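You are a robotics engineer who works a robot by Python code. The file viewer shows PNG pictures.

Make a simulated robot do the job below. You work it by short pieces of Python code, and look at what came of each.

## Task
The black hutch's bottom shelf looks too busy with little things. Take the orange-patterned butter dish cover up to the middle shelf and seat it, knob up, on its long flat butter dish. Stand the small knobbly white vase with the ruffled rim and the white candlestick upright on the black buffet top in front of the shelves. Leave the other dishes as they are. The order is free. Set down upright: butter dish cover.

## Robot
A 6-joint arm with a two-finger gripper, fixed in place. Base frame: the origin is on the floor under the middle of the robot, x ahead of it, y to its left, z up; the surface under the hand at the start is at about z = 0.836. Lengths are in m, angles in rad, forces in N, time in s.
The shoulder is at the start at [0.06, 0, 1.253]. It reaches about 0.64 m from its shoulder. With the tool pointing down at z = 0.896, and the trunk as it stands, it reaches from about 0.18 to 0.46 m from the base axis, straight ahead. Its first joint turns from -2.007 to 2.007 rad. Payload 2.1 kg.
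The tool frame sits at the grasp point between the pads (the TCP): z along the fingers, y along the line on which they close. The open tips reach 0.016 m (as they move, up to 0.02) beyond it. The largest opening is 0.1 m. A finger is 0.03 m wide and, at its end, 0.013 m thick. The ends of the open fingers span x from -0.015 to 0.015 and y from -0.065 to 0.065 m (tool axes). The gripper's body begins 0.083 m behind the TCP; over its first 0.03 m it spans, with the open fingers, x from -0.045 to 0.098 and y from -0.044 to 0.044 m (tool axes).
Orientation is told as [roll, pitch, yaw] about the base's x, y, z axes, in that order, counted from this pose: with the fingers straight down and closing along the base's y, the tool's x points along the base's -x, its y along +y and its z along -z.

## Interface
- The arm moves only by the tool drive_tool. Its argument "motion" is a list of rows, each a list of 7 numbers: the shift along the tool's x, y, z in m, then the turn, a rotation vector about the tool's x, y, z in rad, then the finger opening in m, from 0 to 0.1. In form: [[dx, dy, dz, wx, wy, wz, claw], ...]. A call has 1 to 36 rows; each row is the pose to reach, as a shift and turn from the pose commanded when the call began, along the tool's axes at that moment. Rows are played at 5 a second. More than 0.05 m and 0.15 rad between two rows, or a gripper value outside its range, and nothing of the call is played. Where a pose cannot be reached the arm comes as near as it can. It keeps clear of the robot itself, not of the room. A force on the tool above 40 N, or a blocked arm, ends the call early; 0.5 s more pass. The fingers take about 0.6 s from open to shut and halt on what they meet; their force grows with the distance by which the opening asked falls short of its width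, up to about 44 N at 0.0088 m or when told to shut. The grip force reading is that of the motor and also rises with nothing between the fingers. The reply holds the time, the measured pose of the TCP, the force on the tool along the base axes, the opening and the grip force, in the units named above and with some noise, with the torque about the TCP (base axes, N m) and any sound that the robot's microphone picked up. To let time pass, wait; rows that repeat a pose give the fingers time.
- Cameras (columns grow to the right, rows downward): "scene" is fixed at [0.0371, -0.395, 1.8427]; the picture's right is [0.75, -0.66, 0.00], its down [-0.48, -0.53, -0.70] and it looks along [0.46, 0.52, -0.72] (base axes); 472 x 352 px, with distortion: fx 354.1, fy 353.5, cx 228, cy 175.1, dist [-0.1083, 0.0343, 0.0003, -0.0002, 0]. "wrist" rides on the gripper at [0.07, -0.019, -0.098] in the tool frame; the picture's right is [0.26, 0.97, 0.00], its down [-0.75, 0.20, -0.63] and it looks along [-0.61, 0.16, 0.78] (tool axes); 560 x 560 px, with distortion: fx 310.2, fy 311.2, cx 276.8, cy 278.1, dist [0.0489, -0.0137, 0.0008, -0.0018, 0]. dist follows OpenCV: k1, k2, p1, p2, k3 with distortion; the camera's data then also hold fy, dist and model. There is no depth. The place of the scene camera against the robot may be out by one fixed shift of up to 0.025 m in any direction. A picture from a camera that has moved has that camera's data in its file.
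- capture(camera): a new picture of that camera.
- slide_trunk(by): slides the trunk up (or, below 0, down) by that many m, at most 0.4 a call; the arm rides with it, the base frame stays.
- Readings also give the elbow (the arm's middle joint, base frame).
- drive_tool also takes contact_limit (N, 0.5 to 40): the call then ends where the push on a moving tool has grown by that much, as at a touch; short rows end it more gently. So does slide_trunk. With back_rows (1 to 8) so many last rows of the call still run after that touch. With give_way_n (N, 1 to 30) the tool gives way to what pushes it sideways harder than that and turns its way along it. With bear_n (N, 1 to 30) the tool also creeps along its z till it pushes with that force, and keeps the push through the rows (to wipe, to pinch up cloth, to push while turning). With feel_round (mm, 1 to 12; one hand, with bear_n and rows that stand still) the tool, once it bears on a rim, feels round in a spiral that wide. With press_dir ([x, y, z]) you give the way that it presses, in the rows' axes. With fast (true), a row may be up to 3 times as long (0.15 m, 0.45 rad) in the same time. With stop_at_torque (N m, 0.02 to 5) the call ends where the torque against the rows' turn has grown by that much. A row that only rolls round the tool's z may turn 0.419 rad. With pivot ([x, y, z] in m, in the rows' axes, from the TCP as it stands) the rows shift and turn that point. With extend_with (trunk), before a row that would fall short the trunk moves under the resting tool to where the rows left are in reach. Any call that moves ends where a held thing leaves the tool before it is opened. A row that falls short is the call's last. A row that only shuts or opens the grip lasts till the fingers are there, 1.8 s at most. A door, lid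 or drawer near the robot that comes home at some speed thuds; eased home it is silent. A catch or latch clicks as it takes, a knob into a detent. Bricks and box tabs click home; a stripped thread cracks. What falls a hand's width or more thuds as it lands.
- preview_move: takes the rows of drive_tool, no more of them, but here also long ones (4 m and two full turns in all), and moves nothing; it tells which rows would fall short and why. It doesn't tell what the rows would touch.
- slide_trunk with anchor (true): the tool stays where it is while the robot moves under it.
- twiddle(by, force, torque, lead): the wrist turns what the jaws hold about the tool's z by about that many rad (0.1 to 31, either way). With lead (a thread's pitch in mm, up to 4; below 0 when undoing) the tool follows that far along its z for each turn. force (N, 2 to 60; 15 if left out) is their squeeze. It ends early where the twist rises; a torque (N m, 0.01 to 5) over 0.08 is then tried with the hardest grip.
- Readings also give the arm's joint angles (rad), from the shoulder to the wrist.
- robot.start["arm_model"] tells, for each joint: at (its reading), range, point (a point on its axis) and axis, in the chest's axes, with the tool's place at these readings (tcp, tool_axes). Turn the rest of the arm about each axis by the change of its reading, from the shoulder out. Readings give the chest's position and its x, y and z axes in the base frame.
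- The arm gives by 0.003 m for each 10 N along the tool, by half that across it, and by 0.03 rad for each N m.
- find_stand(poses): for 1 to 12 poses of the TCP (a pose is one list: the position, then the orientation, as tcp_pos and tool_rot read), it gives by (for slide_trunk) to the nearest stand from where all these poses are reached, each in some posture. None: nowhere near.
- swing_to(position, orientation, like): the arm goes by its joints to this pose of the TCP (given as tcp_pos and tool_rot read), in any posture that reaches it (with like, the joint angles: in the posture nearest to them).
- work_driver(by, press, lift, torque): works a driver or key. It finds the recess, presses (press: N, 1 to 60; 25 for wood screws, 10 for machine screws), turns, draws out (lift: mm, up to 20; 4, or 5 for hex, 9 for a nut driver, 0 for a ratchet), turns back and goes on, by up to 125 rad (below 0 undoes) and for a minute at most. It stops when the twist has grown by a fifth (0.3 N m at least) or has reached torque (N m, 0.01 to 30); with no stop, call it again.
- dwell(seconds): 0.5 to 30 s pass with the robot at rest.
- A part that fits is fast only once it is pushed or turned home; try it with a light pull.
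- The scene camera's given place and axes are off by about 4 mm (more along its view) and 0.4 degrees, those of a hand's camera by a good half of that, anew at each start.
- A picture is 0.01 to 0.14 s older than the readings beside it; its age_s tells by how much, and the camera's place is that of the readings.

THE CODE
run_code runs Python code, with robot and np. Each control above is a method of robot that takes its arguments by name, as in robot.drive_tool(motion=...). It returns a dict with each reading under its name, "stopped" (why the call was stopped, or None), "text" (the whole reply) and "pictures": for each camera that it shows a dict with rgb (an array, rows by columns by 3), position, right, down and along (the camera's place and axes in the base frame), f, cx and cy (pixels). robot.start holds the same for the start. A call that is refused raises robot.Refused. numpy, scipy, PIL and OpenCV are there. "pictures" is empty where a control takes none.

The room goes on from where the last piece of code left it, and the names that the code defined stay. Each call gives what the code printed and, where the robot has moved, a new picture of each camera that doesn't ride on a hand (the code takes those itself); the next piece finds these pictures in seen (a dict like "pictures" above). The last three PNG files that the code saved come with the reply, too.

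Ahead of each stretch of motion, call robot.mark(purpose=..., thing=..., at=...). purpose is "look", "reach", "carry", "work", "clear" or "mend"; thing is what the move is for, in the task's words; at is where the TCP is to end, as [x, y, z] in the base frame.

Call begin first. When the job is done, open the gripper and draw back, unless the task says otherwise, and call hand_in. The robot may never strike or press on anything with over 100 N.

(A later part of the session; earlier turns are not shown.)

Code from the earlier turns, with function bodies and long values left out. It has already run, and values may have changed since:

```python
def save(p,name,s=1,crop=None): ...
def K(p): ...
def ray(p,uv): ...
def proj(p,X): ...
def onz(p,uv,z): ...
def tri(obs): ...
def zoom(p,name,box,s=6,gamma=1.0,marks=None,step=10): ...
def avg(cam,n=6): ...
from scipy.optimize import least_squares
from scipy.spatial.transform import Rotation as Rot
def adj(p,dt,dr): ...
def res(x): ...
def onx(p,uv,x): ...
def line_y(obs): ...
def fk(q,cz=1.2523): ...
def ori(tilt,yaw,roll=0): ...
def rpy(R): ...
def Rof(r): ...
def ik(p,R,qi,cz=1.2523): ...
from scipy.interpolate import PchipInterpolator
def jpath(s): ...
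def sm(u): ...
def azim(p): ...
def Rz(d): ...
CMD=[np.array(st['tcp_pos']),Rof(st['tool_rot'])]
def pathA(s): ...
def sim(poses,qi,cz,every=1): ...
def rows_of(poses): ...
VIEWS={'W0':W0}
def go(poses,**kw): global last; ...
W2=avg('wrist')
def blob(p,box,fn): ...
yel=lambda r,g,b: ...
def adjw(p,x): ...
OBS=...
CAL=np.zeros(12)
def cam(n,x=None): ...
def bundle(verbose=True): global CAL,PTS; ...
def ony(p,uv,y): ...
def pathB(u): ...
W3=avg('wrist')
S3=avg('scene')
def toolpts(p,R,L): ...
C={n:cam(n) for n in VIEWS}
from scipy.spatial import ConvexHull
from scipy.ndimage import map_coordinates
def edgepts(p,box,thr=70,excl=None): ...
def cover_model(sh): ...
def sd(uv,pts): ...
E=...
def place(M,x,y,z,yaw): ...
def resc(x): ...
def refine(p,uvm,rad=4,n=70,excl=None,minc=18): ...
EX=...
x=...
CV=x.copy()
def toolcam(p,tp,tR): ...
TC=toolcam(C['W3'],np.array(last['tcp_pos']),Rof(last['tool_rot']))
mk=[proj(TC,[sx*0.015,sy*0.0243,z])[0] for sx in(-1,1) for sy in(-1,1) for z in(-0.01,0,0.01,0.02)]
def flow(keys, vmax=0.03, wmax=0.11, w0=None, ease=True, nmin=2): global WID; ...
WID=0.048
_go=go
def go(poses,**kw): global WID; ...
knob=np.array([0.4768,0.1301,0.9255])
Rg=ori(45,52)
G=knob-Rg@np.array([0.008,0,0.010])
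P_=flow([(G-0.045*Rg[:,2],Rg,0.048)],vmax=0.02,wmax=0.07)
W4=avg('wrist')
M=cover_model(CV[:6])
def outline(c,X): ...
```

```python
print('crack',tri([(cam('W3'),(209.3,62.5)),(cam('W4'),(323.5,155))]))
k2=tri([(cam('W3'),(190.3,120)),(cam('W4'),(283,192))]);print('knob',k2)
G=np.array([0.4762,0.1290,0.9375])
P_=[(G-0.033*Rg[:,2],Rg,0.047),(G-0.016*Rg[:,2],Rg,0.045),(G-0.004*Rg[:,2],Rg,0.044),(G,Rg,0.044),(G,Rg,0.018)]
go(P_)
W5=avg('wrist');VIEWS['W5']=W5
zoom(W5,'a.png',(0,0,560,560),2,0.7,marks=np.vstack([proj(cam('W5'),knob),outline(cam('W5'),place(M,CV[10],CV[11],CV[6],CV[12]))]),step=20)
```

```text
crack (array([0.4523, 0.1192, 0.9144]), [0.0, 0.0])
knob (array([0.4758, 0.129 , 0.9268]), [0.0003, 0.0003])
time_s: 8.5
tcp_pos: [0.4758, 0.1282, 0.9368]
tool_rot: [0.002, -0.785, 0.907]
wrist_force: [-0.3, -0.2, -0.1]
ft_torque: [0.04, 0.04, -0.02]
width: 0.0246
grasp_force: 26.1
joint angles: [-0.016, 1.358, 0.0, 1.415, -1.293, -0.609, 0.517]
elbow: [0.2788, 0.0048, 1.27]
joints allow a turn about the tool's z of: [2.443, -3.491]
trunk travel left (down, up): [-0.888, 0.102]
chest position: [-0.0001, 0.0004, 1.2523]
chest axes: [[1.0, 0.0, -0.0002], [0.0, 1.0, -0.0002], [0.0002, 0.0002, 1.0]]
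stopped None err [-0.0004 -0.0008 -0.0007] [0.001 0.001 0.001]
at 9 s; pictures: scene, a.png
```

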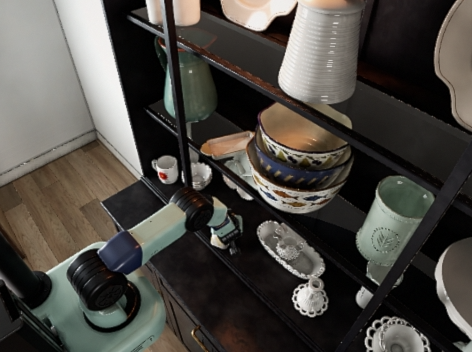

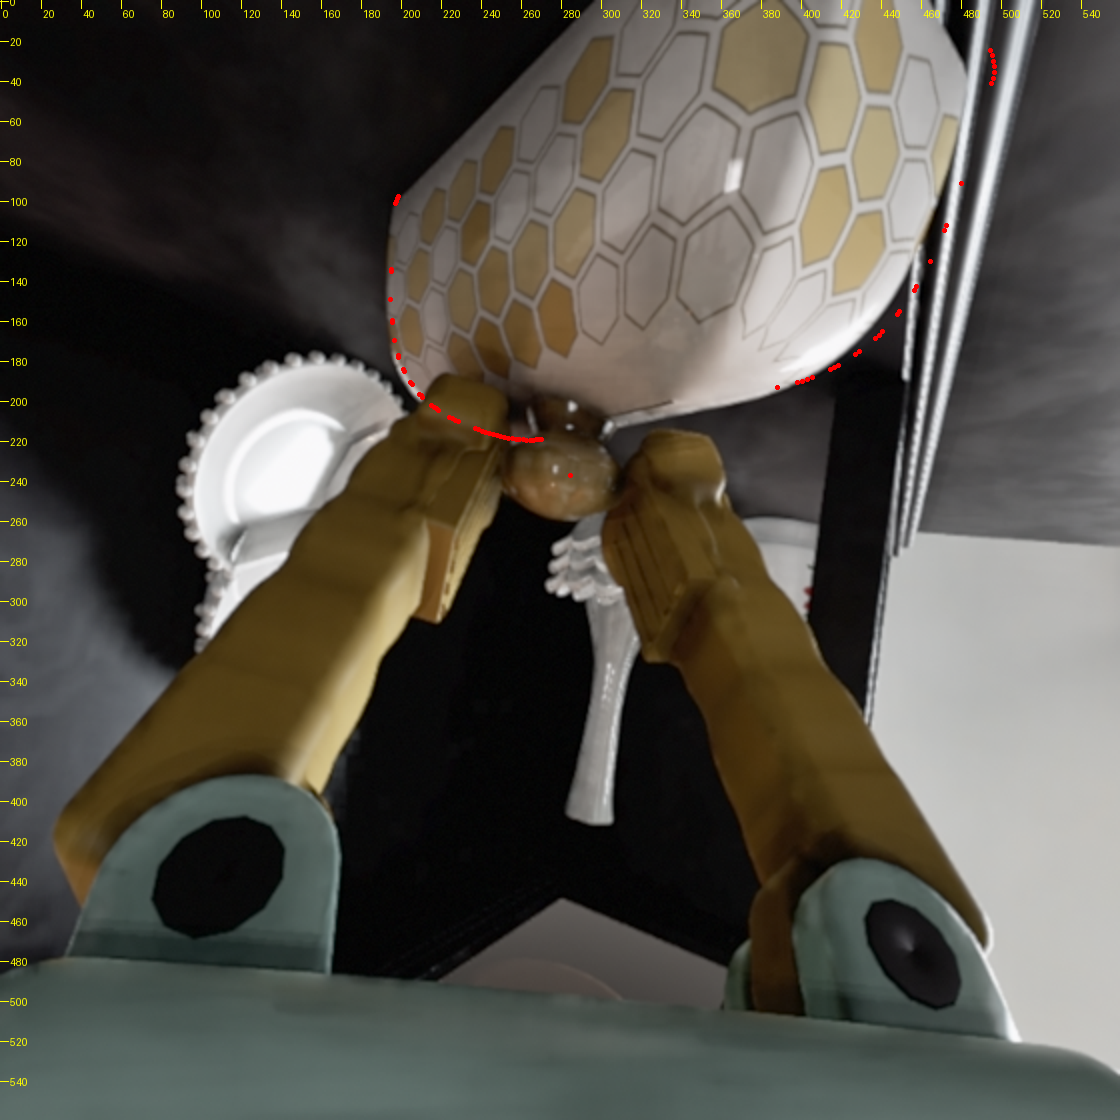

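```python
# cover pose in hand from W5
def fitpose(name,x0,rad=10,excl=None,dof6=False,n=160):
    c=cam(name);x=np.array(x0,float)
    def X(x): return M@Rot.from_euler('xyz',np.radians(x[3:6])).as_matrix().T+x[:3]
    for it in range(4):
        e=refine(VIEWS[name],proj(c,X(x)),rad=rad,excl=excl,n=n)
        o=least_squares(lambda y:np.r_[sd(proj(c,X(y)),e),(y[:3]-x0[:3])/np.array([.003,.003,.001]),(y[3:]-x0[3:])/np.array([2,2,4])],x,x_scale=[.01]*3+[5]*3,loss='soft_l1');x=o.x
    return x,len(e),np.std(o.fun)
x4=fitpose('W4',np.array([CV[10],CV[11],CV[6],0,0,CV[12]]),excl=lambda u,v:(v>170)&(u>255)&(u<310));print(x4)
x5=fitpose('W5',np.array([CV[10],CV[11],CV[6],0,0,CV[12]]),rad=14,excl=lambda u,v:((v>185)&(u<320))|(u>445));print(x5)
tp5=np.array(last['tcp_pos']);R5=Rof(last['tool_rot'])
cc=np.array([CV[10],CV[11],CV[6]])+(x5[0][:3]-x4[0][:3]);cyaw=CV[12]+x5[0][5]-x4[0][5]
Hc=R5.T@(cc-tp5);HR=R5.T@Rz(cyaw);print(cc,cyaw,Hc)
def coverpts(p,R): return M@(R@HR).T+p+R@Hc
def inplane(p,t,d=0): p=np.array(p,float);return p,ori(t,azim(p)+d),WID
keys=[(G+[-0.002,0,0.022],Rg,WID),(np.array([0.435,0.135,1.0]),ori(45,42),WID),inplane([0.385,0.152,1.06],42,2),inplane([0.377,0.158,1.11],40),inplane([0.377,0.158,1.20],41)]
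P_=flow(keys,vmax=0.03,wmax=0.09)
sim(P_,np.array(last['joint angles']),1.2523)
for p,R,w in P_:
    X=coverpts(p,R);print(X.min(0).round(3),X.max(0).round(3))
print(robot.preview_move(motion=rows_of(P_))['text'])
```

```text
(array([ 0.4776,  0.1319,  0.8586,  1.1603, -0.0579, 23.5978]), 96, np.float64(1.3099353677655887))
(array([ 0.4808,  0.1325,  0.8592, -0.5048,  0.8929, 23.9728]), 61, np.float64(0.5273518495452711))
[0.48   0.1308 0.8593] 23.971522212785 [ 0.0515 -0.0018  0.0581]
0 [0.475 0.129 0.954] [  0. -45.  52.] [-0.02  1.29  1.48 -1.29 -0.61  0.52] 0.0 wr [0.38  0.007 1.108] cam [0.417 0.024 0.973]
1 [0.464 0.13  0.976] [ -0. -45.  50.] [-0.04  1.16  1.66 -1.15 -0.61  0.42] 0.0 wr [0.364 0.012 1.131] cam [0.402 0.027 0.996]
2 [0.441 0.134 0.994] [ -0. -45.  44.] [-0.1   1.02  1.93 -0.81 -0.64  0.2 ] 0.0 wr [0.329 0.027 1.149] cam [0.368 0.038 1.014]
3 [0.422 0.138 1.013] [  0. -45.  38.] [-0.18  0.9   2.12 -0.56 -0.67  0.1 ] 0.0 wr [0.301 0.043 1.168] cam [0.34  0.05  1.033]
4 [0.403 0.144 1.031] [  0. -44.  32.] [-0.29  0.78  2.26 -0.3  -0.67  0.04] 0.0 wr [0.275 0.064 1.189] cam [0.313 0.065 1.053]
5 [0.389 0.15  1.05 ] [ -0. -43.  28.] [-0.39  0.66  2.35 -0.11 -0.61  0.02] 0.0 wr [0.258 0.081 1.212] cam [0.294 0.078 1.075]
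6 [0.381 0.154 1.074] [  0. -41.  27.] [-0.43  0.52  2.38 -0.05 -0.48  0.02] 0.0 wr [0.253 0.089 1.239] cam [0.285 0.085 1.102]
7 [0.377 0.158 1.103] [  0. -40.  27.] [-0.46  0.37  2.37 -0.   -0.3   0.  ] 0.0 wr [0.251 0.095 1.27 ] cam [0.281 0.089 1.133]
8 [0.377 0.158 1.131] [ -0. -40.  26.] [-0.46  0.26  2.35  0.01 -0.16 -0.01] 0.0 wr [0.251 0.095 1.298] cam [0.281 0.089 1.161]
9 [0.377 0.158 1.159] [ -0. -40.  26.] [-0.46  0.15  2.31  0.14 -0.02 -0.14] 0.0 wr [0.251 0.095 1.326] cam [0.281 0.089 1.189]
10 [0.377 0.158 1.187] [ -0. -41.  26.] [-0.46  0.06  2.26 -0.02  0.11  0.02] 0.0 wr [0.249 0.095 1.353] cam [0.281 0.089 1.216]
11 [0.377 0.158 1.2  ] [  0. -41.  26.] [-0.46  0.03  2.23 -0.01  0.17  0.01] 0.0 wr [0.249 0.094 1.365] cam [0.281 0.089 1.228]
[0.415 0.083 0.876] [0.544 0.18  0.927]
[0.404 0.086 0.898] [0.533 0.179 0.949]
[0.381 0.093 0.917] [0.51  0.178 0.968]
[0.363 0.101 0.935] [0.49  0.178 0.987]
[0.344 0.111 0.952] [0.469 0.177 1.005]
[0.33  0.119 0.97 ] [0.452 0.179 1.025]
[0.32  0.122 0.992] [0.443 0.184 1.05 ]
[0.315 0.124 1.02 ] [0.438 0.186 1.079]
[0.314 0.124 1.048] [0.438 0.187 1.107]
[0.314 0.124 1.076] [0.438 0.187 1.135]
[0.315 0.125 1.105] [0.438 0.187 1.163]
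[0.315 0.125 1.118] [0.439 0.187 1.176]
every row is in reach
at 9 s; pictures: scene
```

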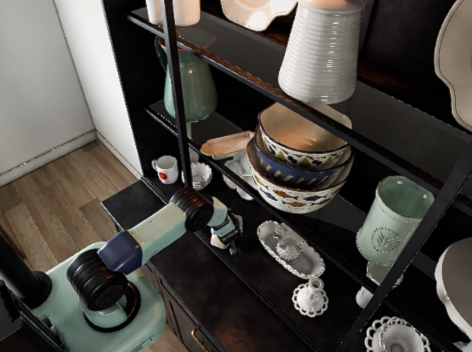

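```python
robot.mark(purpose='carry',thing='butter dish cover',at=[0.539,0.167,1.25])
go(P_)
W6=avg('wrist');VIEWS['W6']=W6;S6=avg('scene');VIEWS['S6']=S6
tp6=np.array(last['tcp_pos']);R6=Rof(last['tool_rot'])
zoom(W6,'a.png',(0,0,560,560),2,0.7,marks=np.vstack([outline(cam('W6'),coverpts(tp6,R6)),proj(cam('W6'),[PTS[k] for k in('d_nr','d_nl','d_fl','d_fr')])]),step=20)
zoom(S6,'b.png',(140,100,290,220),8,0.7,marks=np.vstack([outline(cam('S6'),coverpts(tp6,R6)),proj(cam('S6'),[PTS[k] for k in('d_nr','d_nl','d_fl','d_fr')])]))
```

```text
time_s: 11.4
tcp_pos: [0.3777, 0.1581, 1.198]
tool_rot: [0.002, -0.709, 0.461]
wrist_force: [0.3, 0.6, -1.5]
ft_torque: [0.02, 0.0, 0.01]
width: 0.0246
grasp_force: 25.4
joint angles: [-0.463, 0.028, 0.0, 2.238, 0.0, 0.168, 0.002]
elbow: [0.0927, 0.0166, 1.4722]
joints allow a turn about the tool's z of: [2.967, -3.142]
trunk travel left (down, up): [-0.888, 0.102]
chest position: [0.0002, 0.0005, 1.2523]
chest axes: [[1.0, 0.0, -0.0004], [0.0, 1.0, -0.0003], [0.0004, 0.0003, 1.0]]
stopped None err [ 0.0007  0.0001 -0.002 ] [-0.002  0.007 -0.   ]
at 11 s; pictures: scene, a.png, b.png
```

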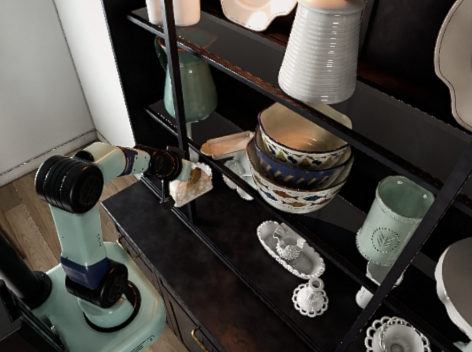

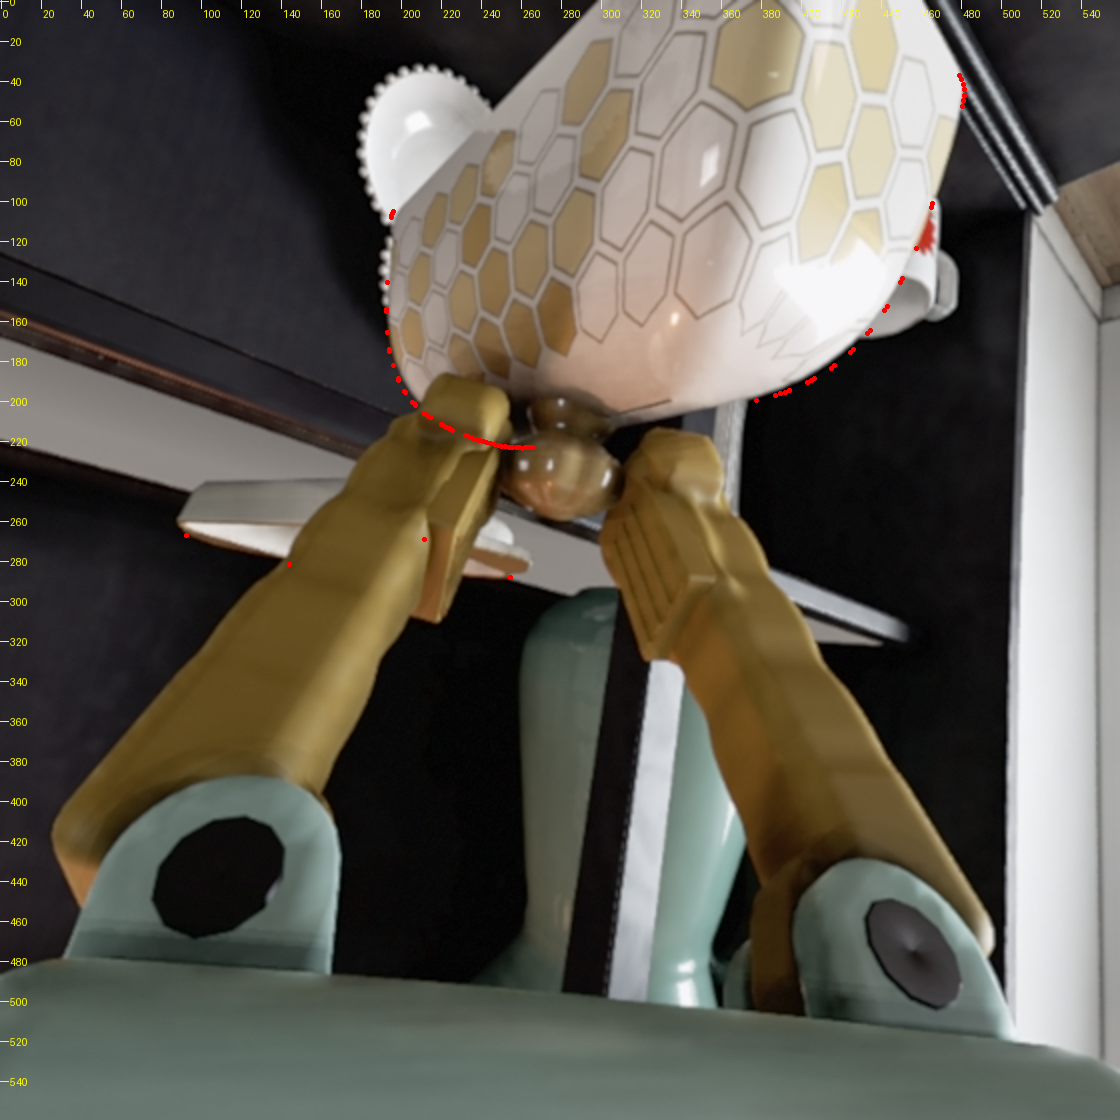

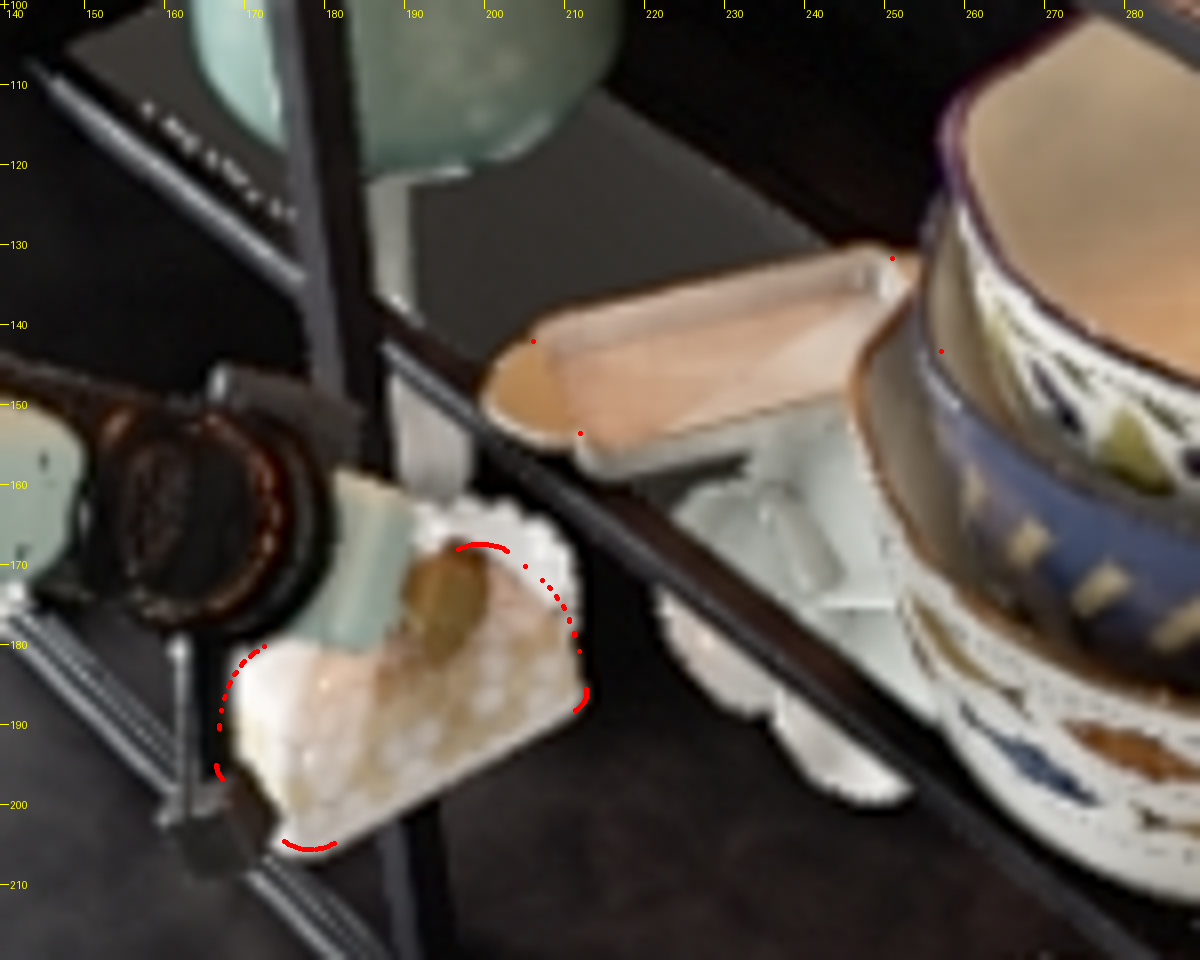

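```python
zoom(W6,'a.png',(80,225,280,305),7,0.7)
zoom(W2,'b.png',(160,385,325,445),8,0.7)
zoom(S6,'c.png',(195,122,262,165),18,0.9,step=5)
```

```text
at 11 s; pictures: a.png, b.png, c.png
```

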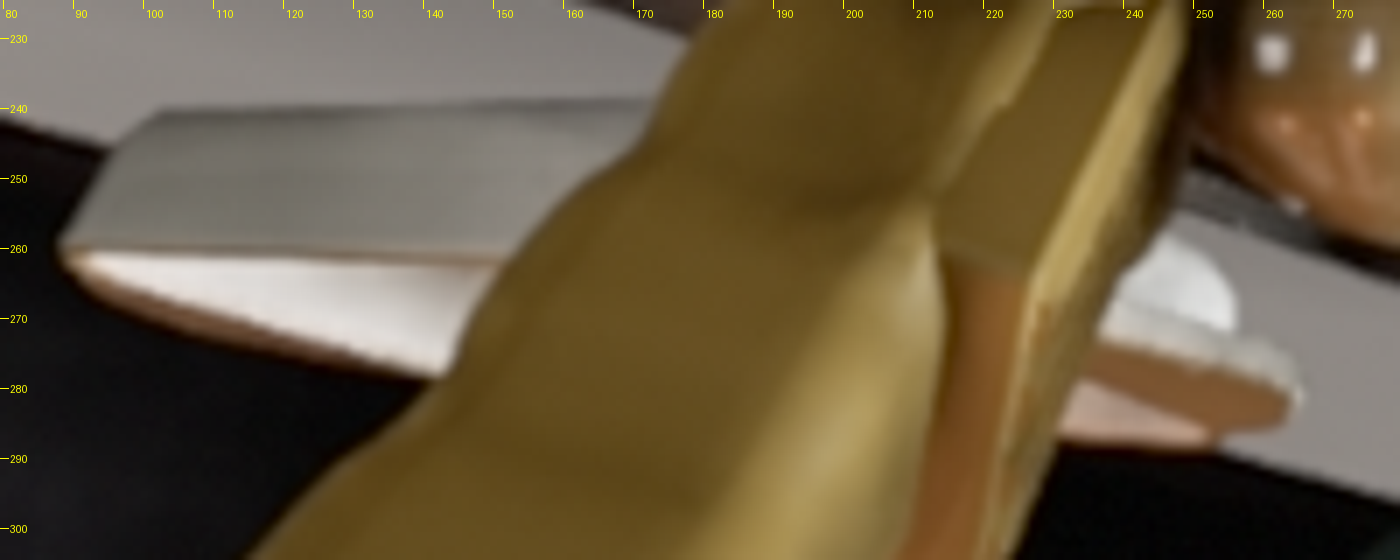

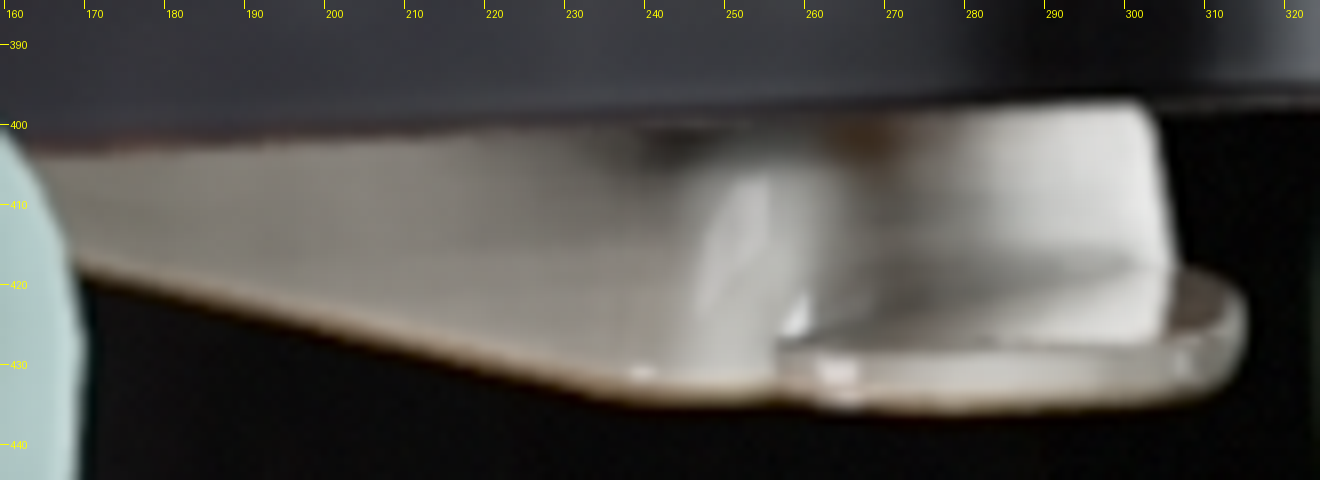

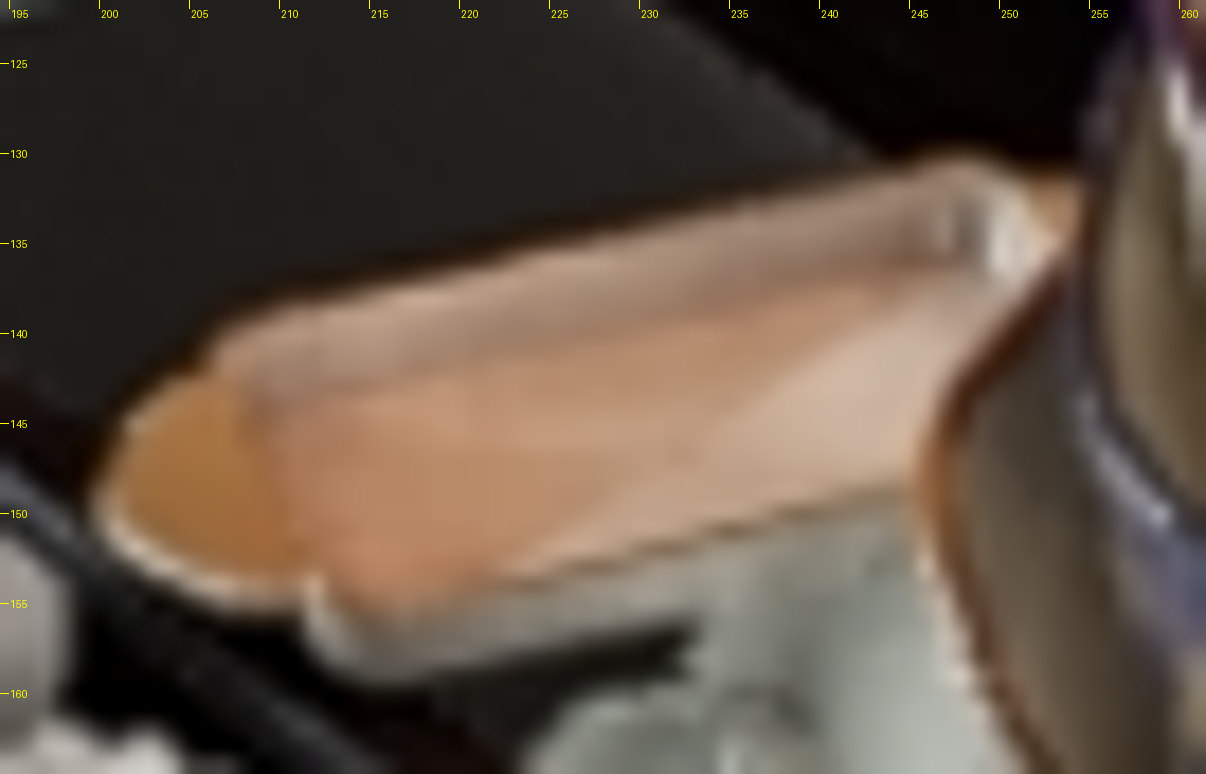

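```python
RIM={'W0':[(221.7,338.1),(202.8,355.6),(186.2,374.5),(178.9,382.5),(186.2,387.3),(210.6,397.6),(216.7,398.4),(225,394.5),(247.3,375),(265.6,358.9),(266.7,356.2),(262.8,352.8),(247.3,345.6),(232.8,339.2)],
'W1':[(229.5,341.7),(202.8,362.3),(180.6,381.2),(177,384.5),(186.2,388.7),(216.2,394.5),(223.9,395.4),(231.7,392.8),(258.4,375),(282.8,358.9),(284.8,355.6),(278.4,353.4),(258.4,347),(243.4,342.3)],
'W6':[(95,260),(120,261),(148,262.2),(88.5,260.5),(100,265.5),(135,276),(236,279),(252,286.5),(235,287.7),(248,288)],
'W2':[(172,418),(200,425),(230,432.3),(245,434),(255,433.8)],
'S6':[(212,138.3),(228,134.8),(244,131.2),(248,130.5),(251.5,132.8),(253,135),(220,154.8),(232,152),(244,149.2),(215,155.5),(211,151),(208,144.5),(206.5,141)]}
def rrect(a,b,r,n=80):
    th=(np.arange(n)+.5)*2*np.pi/n
    return np.stack([np.sign(np.cos(th))*(a-r)+r*np.cos(th),np.sign(np.sin(th))*(b-r)+r*np.sin(th),0*th],1)
OBS.pop('knob2',None)
OBS['crack2']={'W3':(209.3,62.5),'W4':(323.5,155)}
for k in('d_fl','d_fr','d_nl','d_nr'): OBS.pop(k,None)
OBS['dot']['S6']=(232.3,146.7)
names=list(OBS)
E['W4']=refine(W4,proj(cam('W4'),place(M,CV[10],CV[11],CV[6],CV[12])),rad=10,excl=lambda u,v:(v>170)&(u>255)&(u<310),n=80)
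E['W5']=refine(W5,proj(cam('W5'),coverpts(tp5,R5)),rad=10,excl=lambda u,v:((v>185)&(u<320))|(u>445),n=100)
E6=refine(S6,proj(cam('S6'),coverpts(tp6,R6)),rad=3,excl=lambda u,v:(v<188)|((u<176)),n=70)
wv=[n for n in VIEWS if n[0]=='W']
def unpack(x):
    return x[:12],x[12:19],x[19:32],x[32:38],x[38:38+3*len(wv)].reshape(-1,3),x[38+3*len(wv):].reshape(-1,3)
def resall(x):
    cal,D,cv,h,dv,pts=unpack(x);Cc={n:cam(n,cal) for n in VIEWS};r=[]
    for n,d_ in zip(wv,dv): Cc[n]=adj(Cc[n],np.zeros(3),d_)
    for n,X in zip(names,pts):
        for v,uv in OBS[n].items(): r+=list((proj(Cc[v],X)[0]-uv)/0.6)
        if n=='corner': r.append((X[2]-0.835)/0.004)
    Rm=place(rrect(*D[:3]),*D[3:])
    for n,e in RIM.items(): r+=list(sd(proj(Cc[n],Rm),np.array(e))/0.6)
    Mm=cover_model(cv[:6])
    Mh=Mm@(HR@Rot.from_rotvec(h[3:]).as_matrix()).T+Hc+h[:3]
    for n,e in E.items():
        if n=='W5': X=Mh@R5.T+tp5
        else:
            ps=cv[10:13] if n in('S3','W3','W4') else cv[7:10];X=place(Mm,ps[0],ps[1],cv[6],ps[2])
        r+=list(sd(proj(Cc[n],X),e)/(2.5 if n in('W4','W5') else 1.2))
    r+=list(sd(proj(Cc['S6'],Mh@R6.T+tp6),E6)/0.8)
    r+=list(cal[:3]/0.014)+list(cal[3:6]/0.005)+list(cal[6:9]/0.002)+list(cal[9:12]/0.003)+list(h[:3]/0.002)+list(h[3:]/0.015)+list(dv.ravel()/0.0015)
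    return np.array(r)
x0=np.r_[CAL,0.068,0.0355,0.01,0.5395,0.1668,1.191,-23,CV,np.zeros(6),np.zeros(3*len(wv)),np.concatenate([tri([(cam(v),uv) for v,uv in OBS[n].items()])[0] for n in names])]
sc=np.full(len(x0),0.005);sc[[18,23,28,31]]=2;sc[24]=.1
import time;t0=time.time()
o=least_squares(resall,x0,x_scale=sc,loss='soft_l1',max_nfev=15)
cal,D,cv,h,dv,pts=unpack(o.x);print(time.time()-t0,np.std(o.fun));print('cal',cal);print('dish',D);print('cover',cv);print('h',h);print(dv);print(dict(zip(names,pts.round(4).tolist())))
cov=np.linalg.pinv(o.jac.T@o.jac);print('sd dish',np.sqrt(np.diag(cov))[12:19],'sd h',np.sqrt(np.diag(cov))[32:38])
```

```text
19.73602032661438 0.37975707895714705
cal [-0.0031  0.0085 -0.0073 -0.0004  0.0051 -0.002  -0.0008  0.0003 -0.0013 -0.0035 -0.0016 -0.001 ]
dish [  0.0677   0.0362   0.0103   0.5433   0.1682   1.1893 -21.7223]
cover [ 0.1229  0.0595  0.0522  0.0124  3.3431  0.1412  0.8595  0.4658  0.1853  7.5118  0.4781  0.1308 23.792 ]
h [-0.0009  0.0005  0.      0.002   0.0001 -0.0007]
[[-0.0009 -0.0016 -0.002 ]
 [ 0.      0.0007 -0.0001]
 [ 0.0001  0.0001  0.0002]
 [ 0.0008  0.0002  0.0013]
 [-0.0004 -0.0004 -0.0009]
 [-0.0006  0.0001 -0.0002]
 [-0.0001 -0.0006  0.0017]]
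{'knob': [0.4637, 0.1845, 0.9265], 'corner': [0.2307, 0.5529, 0.8351], 'flower': [0.45, 0.4477, 0.9061], 'Y': [0.6569, 0.2423, 0.9267], 'Ynotch': [0.6267, 0.2403, 0.8743], 'candle': [0.5024, -0.2114, 0.9598], 'hex1': [0.4127, 0.1731, 0.8943], 'hex2': [0.4107, 0.1827, 0.8954], 'crack': [0.4378, 0.1806, 0.9163], 'dot': [0.5435, 0.1681, 1.1736], 'crack2': [0.4529, 0.1193, 0.9147]}
sd dish [0.0006 0.0004 0.0016 0.001  0.0013 0.0013 0.4231] sd h [0.0012 0.0012 0.0014 0.0146 0.0115 0.0093]
at 11 s; pictures: none, as the robot has not moved
```

```python
CAL=cal.copy();CV=cv.copy();DISH=D.copy();M=cover_model(CV[:6])
HR=HR@Rot.from_rotvec(h[3:]).as_matrix();Hc=Hc+h[:3]
Rp=Rz(DISH[6])@HR.T;seat=np.array([DISH[3],DISH[4],1.173])-Rp@Hc;print(seat,np.degrees(rpy(Rp)))
for z in(1.25,1.28,1.31): print('bowl left rim',z,onz(cam('S'),(246,147),z),onz(cam('S'),(255,135),z))
print('bowl in W0',[onz(cam('W0'),(45,303),z) for z in(1.2,1.25,1.28)])
keys=[inplane([0.38,0.155,1.245],42,-3),(np.array([0.415,0.148,1.283]),ori(44,13),WID),(np.array([0.485,0.153,1.285]),Rp,WID),(seat+[-0.012,-0.002,0.029],Rp,WID),(seat+[0,0,0.023],Rp,WID)]
P_=flow(keys,vmax=0.025,wmax=0.08)
sim(P_,np.array(last['joint angles']),1.2523)
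for p,R,w in P_:
    X=coverpts(p,R);print(X.min(0).round(3),X.max(0).round(3),'body left',(p+R@[0,0.044,-0.1]).round(3),'cam low',(p+R@[0.098,-0.019,-0.083]).round(3))
print(robot.preview_move(motion=rows_of(P_+[(seat,Rp,WID)]))['text'])
```

```text
[0.5381 0.169  1.2499] [ -0.0313 -44.9265   6.4187]
bowl left rim 1.25 [0.5096 0.0812 1.25  ] [0.5597 0.0997 1.25  ]
bowl left rim 1.28 [0.4852 0.0573 1.28  ] [0.5327 0.0747 1.28  ]
bowl left rim 1.31 [0.4609 0.0333 1.31  ] [0.5058 0.0498 1.31  ]
bowl in W0 [array([ 0.4482, -0.0319,  1.2   ]), array([0.389 , 0.0044, 1.25  ]), array([0.3534, 0.0263, 1.28  ])]
0 [0.377 0.157 1.214] [  0. -41.  26.] [-0.47 -0.01  2.2  -0.05  0.23  0.06] 0.0 wr [0.248 0.095 1.378] cam [0.28  0.089 1.241]
1 [0.379 0.156 1.236] [  0. -42.  24.] [-0.48 -0.05  2.13 -0.13  0.34  0.17] 0.0 wr [0.246 0.097 1.4  ] cam [0.279 0.091 1.263]
2 [0.384 0.153 1.256] [ -0. -42.  21.] [-0.5  -0.07  2.06 -0.22  0.43  0.3 ] 0.0 wr [0.246 0.101 1.418] cam [0.281 0.094 1.281]
3 [0.399 0.15  1.275] [ -0. -43.  16.] [-0.5  -0.03  1.94 -0.31  0.51  0.43] 0.0 wr [0.255 0.107 1.434] cam [0.291 0.098 1.299]
4 [0.418 0.148 1.283] [ -0. -44.  13.] [-0.5   0.03  1.83 -0.38  0.56  0.53] 0.0 wr [0.269 0.115 1.44 ] cam [0.306 0.104 1.305]
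5 [0.439 0.149 1.284] [ -0. -44.  10.] [-0.5   0.12  1.72 -0.42  0.59  0.59] 0.0 wr [0.288 0.123 1.44 ] cam [0.325 0.11  1.305]
6 [0.463 0.151 1.285] [ -0. -45.   7.] [-0.48  0.23  1.57 -0.43  0.63  0.61] 0.0 wr [0.31  0.131 1.44 ] cam [0.348 0.117 1.305]
7 [0.487 0.153 1.285] [ -0. -45.   6.] [-0.46  0.34  1.42 -0.4   0.67  0.58] 0.0 wr [0.333 0.136 1.44 ] cam [0.371 0.121 1.305]
8 [0.508 0.161 1.283] [ -0. -45.   6.] [-0.45  0.46  1.24 -0.37  0.72  0.53] 0.0 wr [0.355 0.144 1.438] cam [0.392 0.129 1.303]
9 [0.529 0.168 1.278] [ -0. -45.   6.] [-0.45  0.59  1.05 -0.34  0.77  0.49] 0.0 wr [0.375 0.15  1.433] cam [0.413 0.135 1.298]
10 [0.538 0.169 1.273] [ -0. -45.   6.] [-0.44  0.65  0.98 -0.33  0.79  0.47] 0.0 wr [0.384 0.152 1.428] cam [0.422 0.137 1.293]
[0.316 0.125 1.133] [0.44  0.188 1.191] body left [0.299 0.168 1.289] cam low [0.27  0.084 1.212]
[0.318 0.122 1.156] [0.443 0.188 1.213] body left [0.3   0.169 1.311] cam low [0.269 0.086 1.233]
[0.323 0.117 1.177] [0.449 0.189 1.233] body left [0.305 0.17  1.33 ] cam low [0.271 0.09  1.251]
[0.339 0.11  1.197] [0.467 0.189 1.251] body left [0.321 0.173 1.348] cam low [0.282 0.095 1.268]
[0.358 0.105 1.205] [0.486 0.19  1.259] body left [0.34  0.176 1.355] cam low [0.297 0.102 1.275]
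[0.379 0.104 1.207] [0.508 0.193 1.26 ] body left [0.363 0.18  1.356] cam low [0.316 0.109 1.275]
[0.404 0.104 1.208] [0.533 0.196 1.26 ] body left [0.388 0.185 1.356] cam low [0.339 0.116 1.275]
[0.427 0.106 1.208] [0.556 0.199 1.26 ] body left [0.411 0.189 1.356] cam low [0.361 0.12  1.275]
[0.449 0.113 1.206] [0.578 0.207 1.258] body left [0.433 0.197 1.354] cam low [0.383 0.127 1.272]
[0.47  0.12  1.201] [0.599 0.213 1.253] body left [0.454 0.203 1.349] cam low [0.404 0.134 1.267]
[0.479 0.122 1.196] [0.608 0.215 1.248] body left [0.463 0.205 1.344] cam low [0.413 0.136 1.262]
every row is in reach
at 11 s; pictures: scene
```

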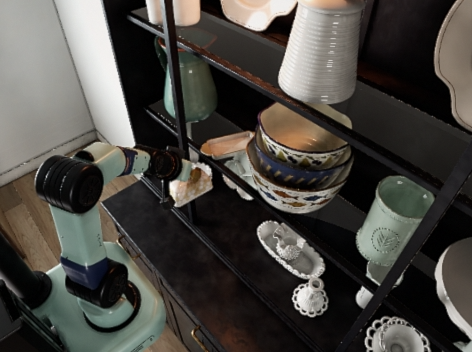

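```python
keys=[inplane([0.378,0.155,1.25],42,-3),(np.array([0.41,0.148,1.285]),ori(44,13),WID),(np.array([0.485,0.153,1.286]),Rp,WID),(seat+[-0.012,-0.002,0.030],Rp,WID),(seat+[0,0,0.024],Rp,WID)]
P_=flow(keys,vmax=0.025,wmax=0.08)
go(P_)
W7=avg('wrist');VIEWS['W7']=W7;S7=avg('scene');VIEWS['S7']=S7
rr=robot.capture(camera='wrist');print(rr['text'])
tp7=np.array(last['tcp_pos']);R7=Rof(last['tool_rot'])
Rm=place(rrect(*DISH[:3],n=200),*DISH[3:])
def dens(uv,step=6):
    V=np.vstack([uv,uv[:1]]);s=np.r_[0,np.cumsum(np.linalg.norm(np.diff(V,axis=0),axis=1))];a=np.arange(0,s[-1],step)
    return np.c_[np.interp(a,s,V[:,0]),np.interp(a,s,V[:,1])]
zoom(W7,'a.png',(100,0,560,330),3,0.7,marks=np.vstack([dens(outline(cam('W7'),coverpts(tp7,R7)),12),dens(outline(cam('W7'),Rm),5)]),step=20)
zoom(S7,'b.png',(180,90,275,170),12,0.8,marks=np.vstack([dens(outline(cam('S7'),coverpts(tp7,R7)),3),dens(outline(cam('S7'),Rm),2)]))
```

```text
time_s: 14.1
tcp_pos: [0.5379, 0.1696, 1.2748]
tool_rot: [0.0, -0.783, 0.111]
wrist_force: [-0.8, 0.2, -1.1]
ft_torque: [0.01, 0.0, -0.01]
width: 0.0246
grasp_force: 24.7
joint angles: [-0.436, 0.635, 0.0, 0.995, -0.323, 0.782, 0.466]
elbow: [0.2004, 0.0636, 1.4132]
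joints allow a turn about the tool's z of: [2.443, -3.491]
trunk travel left (down, up): [-0.888, 0.102]
chest position: [-0.0001, 0.0005, 1.2523]
chest axes: [[1.0, 0.0, -0.0002], [0.0, 1.0, -0.0002], [0.0002, 0.0002, 1.0]]
stopped None err [-0.0002  0.0006  0.0009] [ 0.     0.001 -0.001]
taken
at 14 s; pictures: scene, a.png, b.png
```

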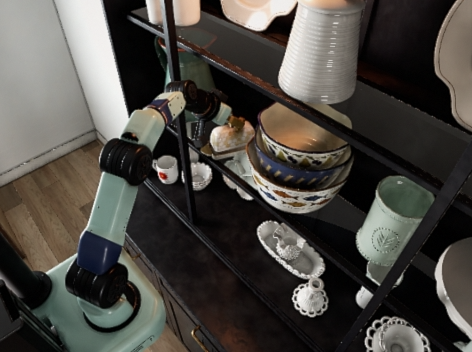

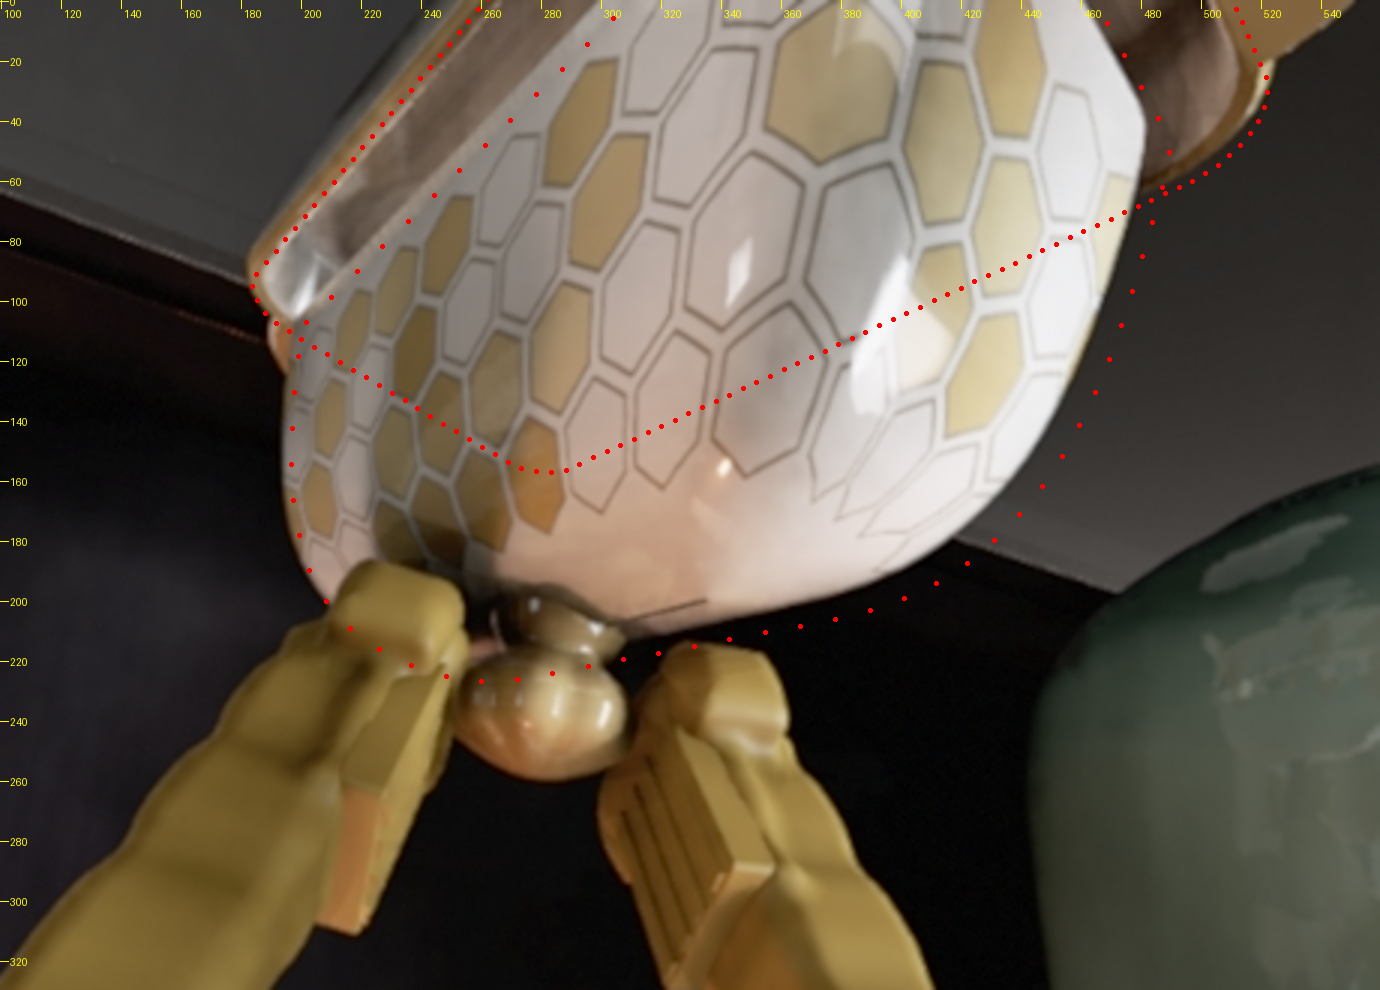

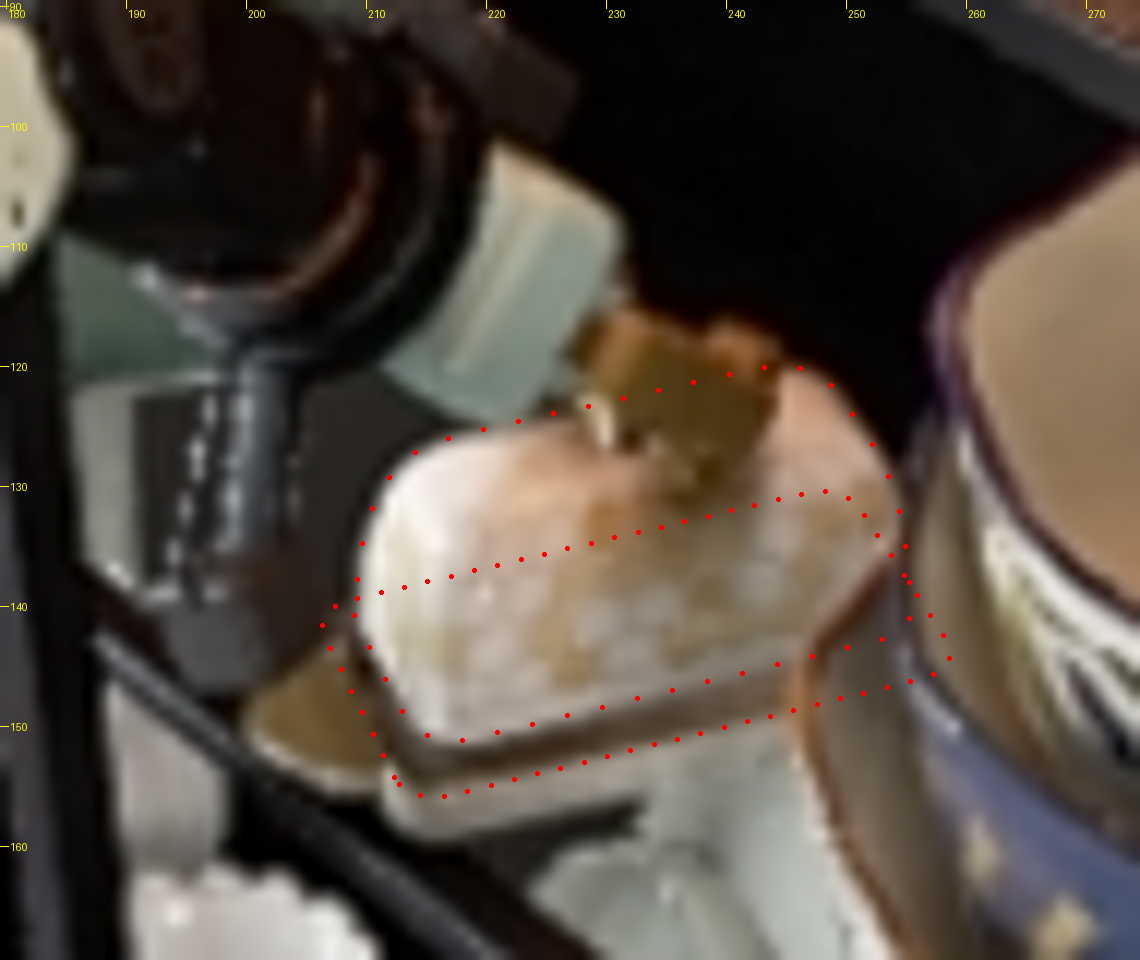

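```python
c7=cam('W7');print(W7['position'],tp7+R7@np.array([0.07,-0.019,-0.098]))
T5=toolcam(W5,tp5,R5);T7=toolcam(W7,tp7,R7);T6=toolcam(W6,tp6,R6)
for T in(T5,T6,T7): print(T['position'],T['along'],T['right'])
def loc(X): return ((np.array(X)-DISH[3:6])@Rz(DISH[6])).round(4)
print('rim',[loc(onz(c7,uv,DISH[5])).tolist() for uv in[(254,0),(218,45),(184,88),(189,103),(485,60),(517,30),(508,0)]])
zb=coverpts(tp7,R7)[:,2].min();print(zb,loc(tp7+R7@Hc))
for z in(zb-0.002,zb,zb+0.002):
    print('cover',z,[loc(onz(c7,uv,z))[:2].tolist() for uv in[(298,0),(250,49),(200,101),(481,42),(474,24),(458,0)]])
zoom(W7,'a.png',(170,0,320,130),8,0.7)
zoom(W7,'b.png',(430,0,560,100),8,0.7)
```

```text
[0.4211 0.1347 1.2935] [0.422  0.1376 1.2949]
[ 0.0701 -0.0196 -0.0992] [-0.6074  0.1645  0.7771] [ 0.2585  0.9661 -0.0025]
[ 0.0717 -0.0194 -0.0996] [-0.6073  0.1602  0.7783] [0.2577 0.9663 0.0023]
[ 0.0718 -0.0217 -0.0979] [-0.608   0.1629  0.7771] [ 0.2564  0.9665 -0.002 ]
rim [[-0.0087, -0.0379, 0.0], [0.0181, -0.0378, 0.0], [0.056, -0.0374, 0.0], [0.0652, -0.0309, 0.0], [-0.0554, 0.0336, 0.0], [-0.0663, 0.0277, 0.0], [-0.0671, 0.0155, 0.0]]
1.1978192499016125 [-0.0005  0.0005  0.0086]
cover 1.1958192499016125 [[-0.0252, -0.0307], [0.0021, -0.0309], [0.0482, -0.0308], [-0.0596, 0.0188], [-0.0603, 0.0112], [-0.0597, 0.0009]]
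cover 1.1978192499016125 [[-0.0268, -0.0317], [0.0, -0.0319], [0.0452, -0.0317], [-0.0605, 0.0168], [-0.0611, 0.0093], [-0.0606, -0.0007]]
cover 1.1998192499016125 [[-0.0283, -0.0327], [-0.0021, -0.0328], [0.0421, -0.0327], [-0.0614, 0.0149], [-0.062, 0.0075], [-0.0614, -0.0023]]
at 14 s; pictures: a.png, b.png
```

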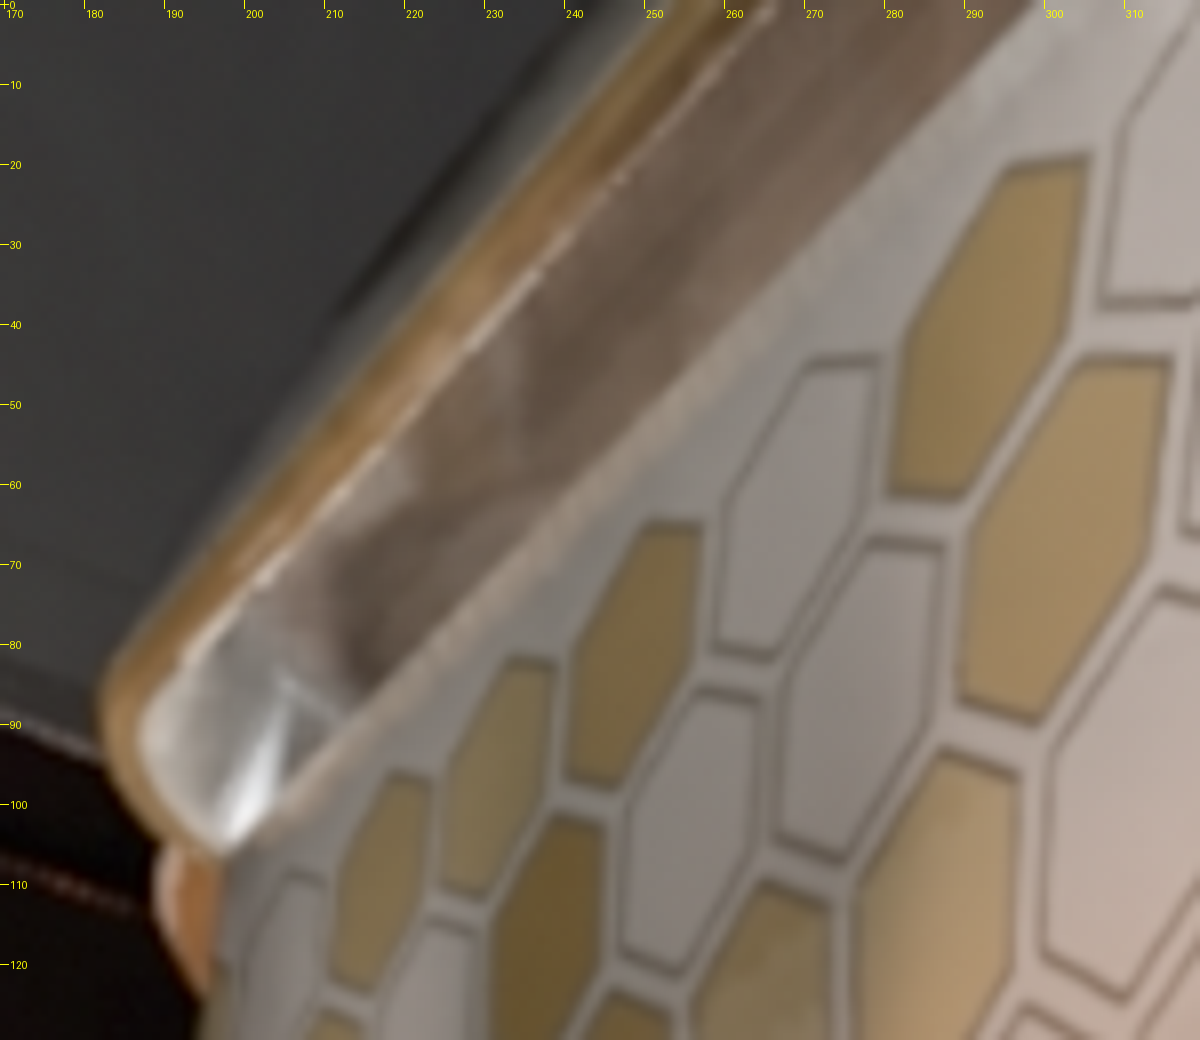

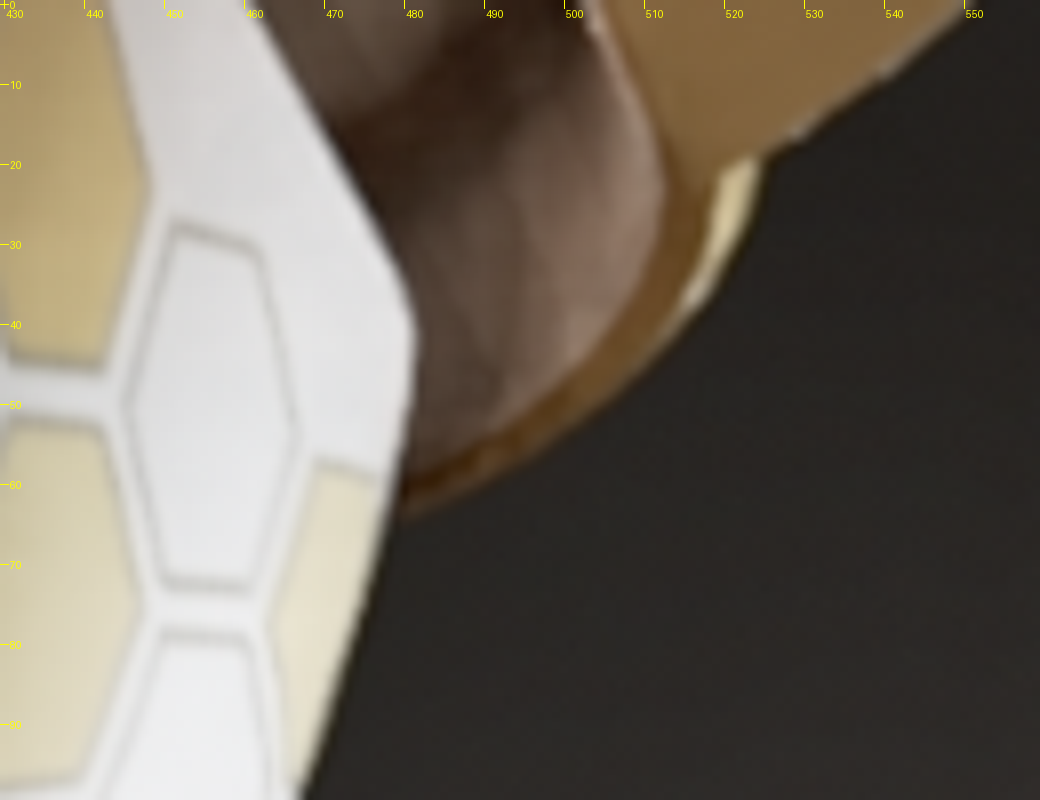

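```python
P_=[(seat+[0,0,dz],Rp,WID) for dz in(0.019,0.014,0.009,0.005,0.002,0,-0.002,-0.004,-0.006)]
go(P_,contact_limit=3)
W8=avg('wrist');VIEWS['W8']=W8;S8=avg('scene');VIEWS['S8']=S8
zoom(W8,'a.png',(100,0,560,330),3,0.7,step=20)
zoom(S8,'b.png',(180,90,275,170),12,0.8)
```

```text
time_s: 16.2
tcp_pos: [0.5377, 0.1687, 1.251]
tool_rot: [0.002, -0.782, 0.112]
wrist_force: [-0.7, -0.3, -1.3]
ft_torque: [0.02, -0.03, 0.0]
width: 0.0246
grasp_force: 25.2
joint angles: [-0.438, 0.632, 0.0, 1.11, -0.365, 0.677, 0.525]
elbow: [0.2026, 0.0667, 1.4127]
joints allow a turn about the tool's z of: [2.443, -3.491]
trunk travel left (down, up): [-0.888, 0.102]
chest position: [0.0002, 0.0006, 1.2523]
chest axes: [[1.0, 0.0, -0.0004], [0.0, 1.0, -0.0003], [0.0004, 0.0003, 1.0]]
stopped in row 8: the force on the tool changed by as much as was asked; the commanded pose now lies on the row's line, as far along as the tool got
stopped stopped in row 8: the force on the tool changed by as much as was asked; the commanded pose now lies on the row's line, as far along as the tool got err [-0.0004 -0.0003  0.0071] [0.002 0.002 0.002]
at 16 s; pictures: scene, a.png, b.png
```

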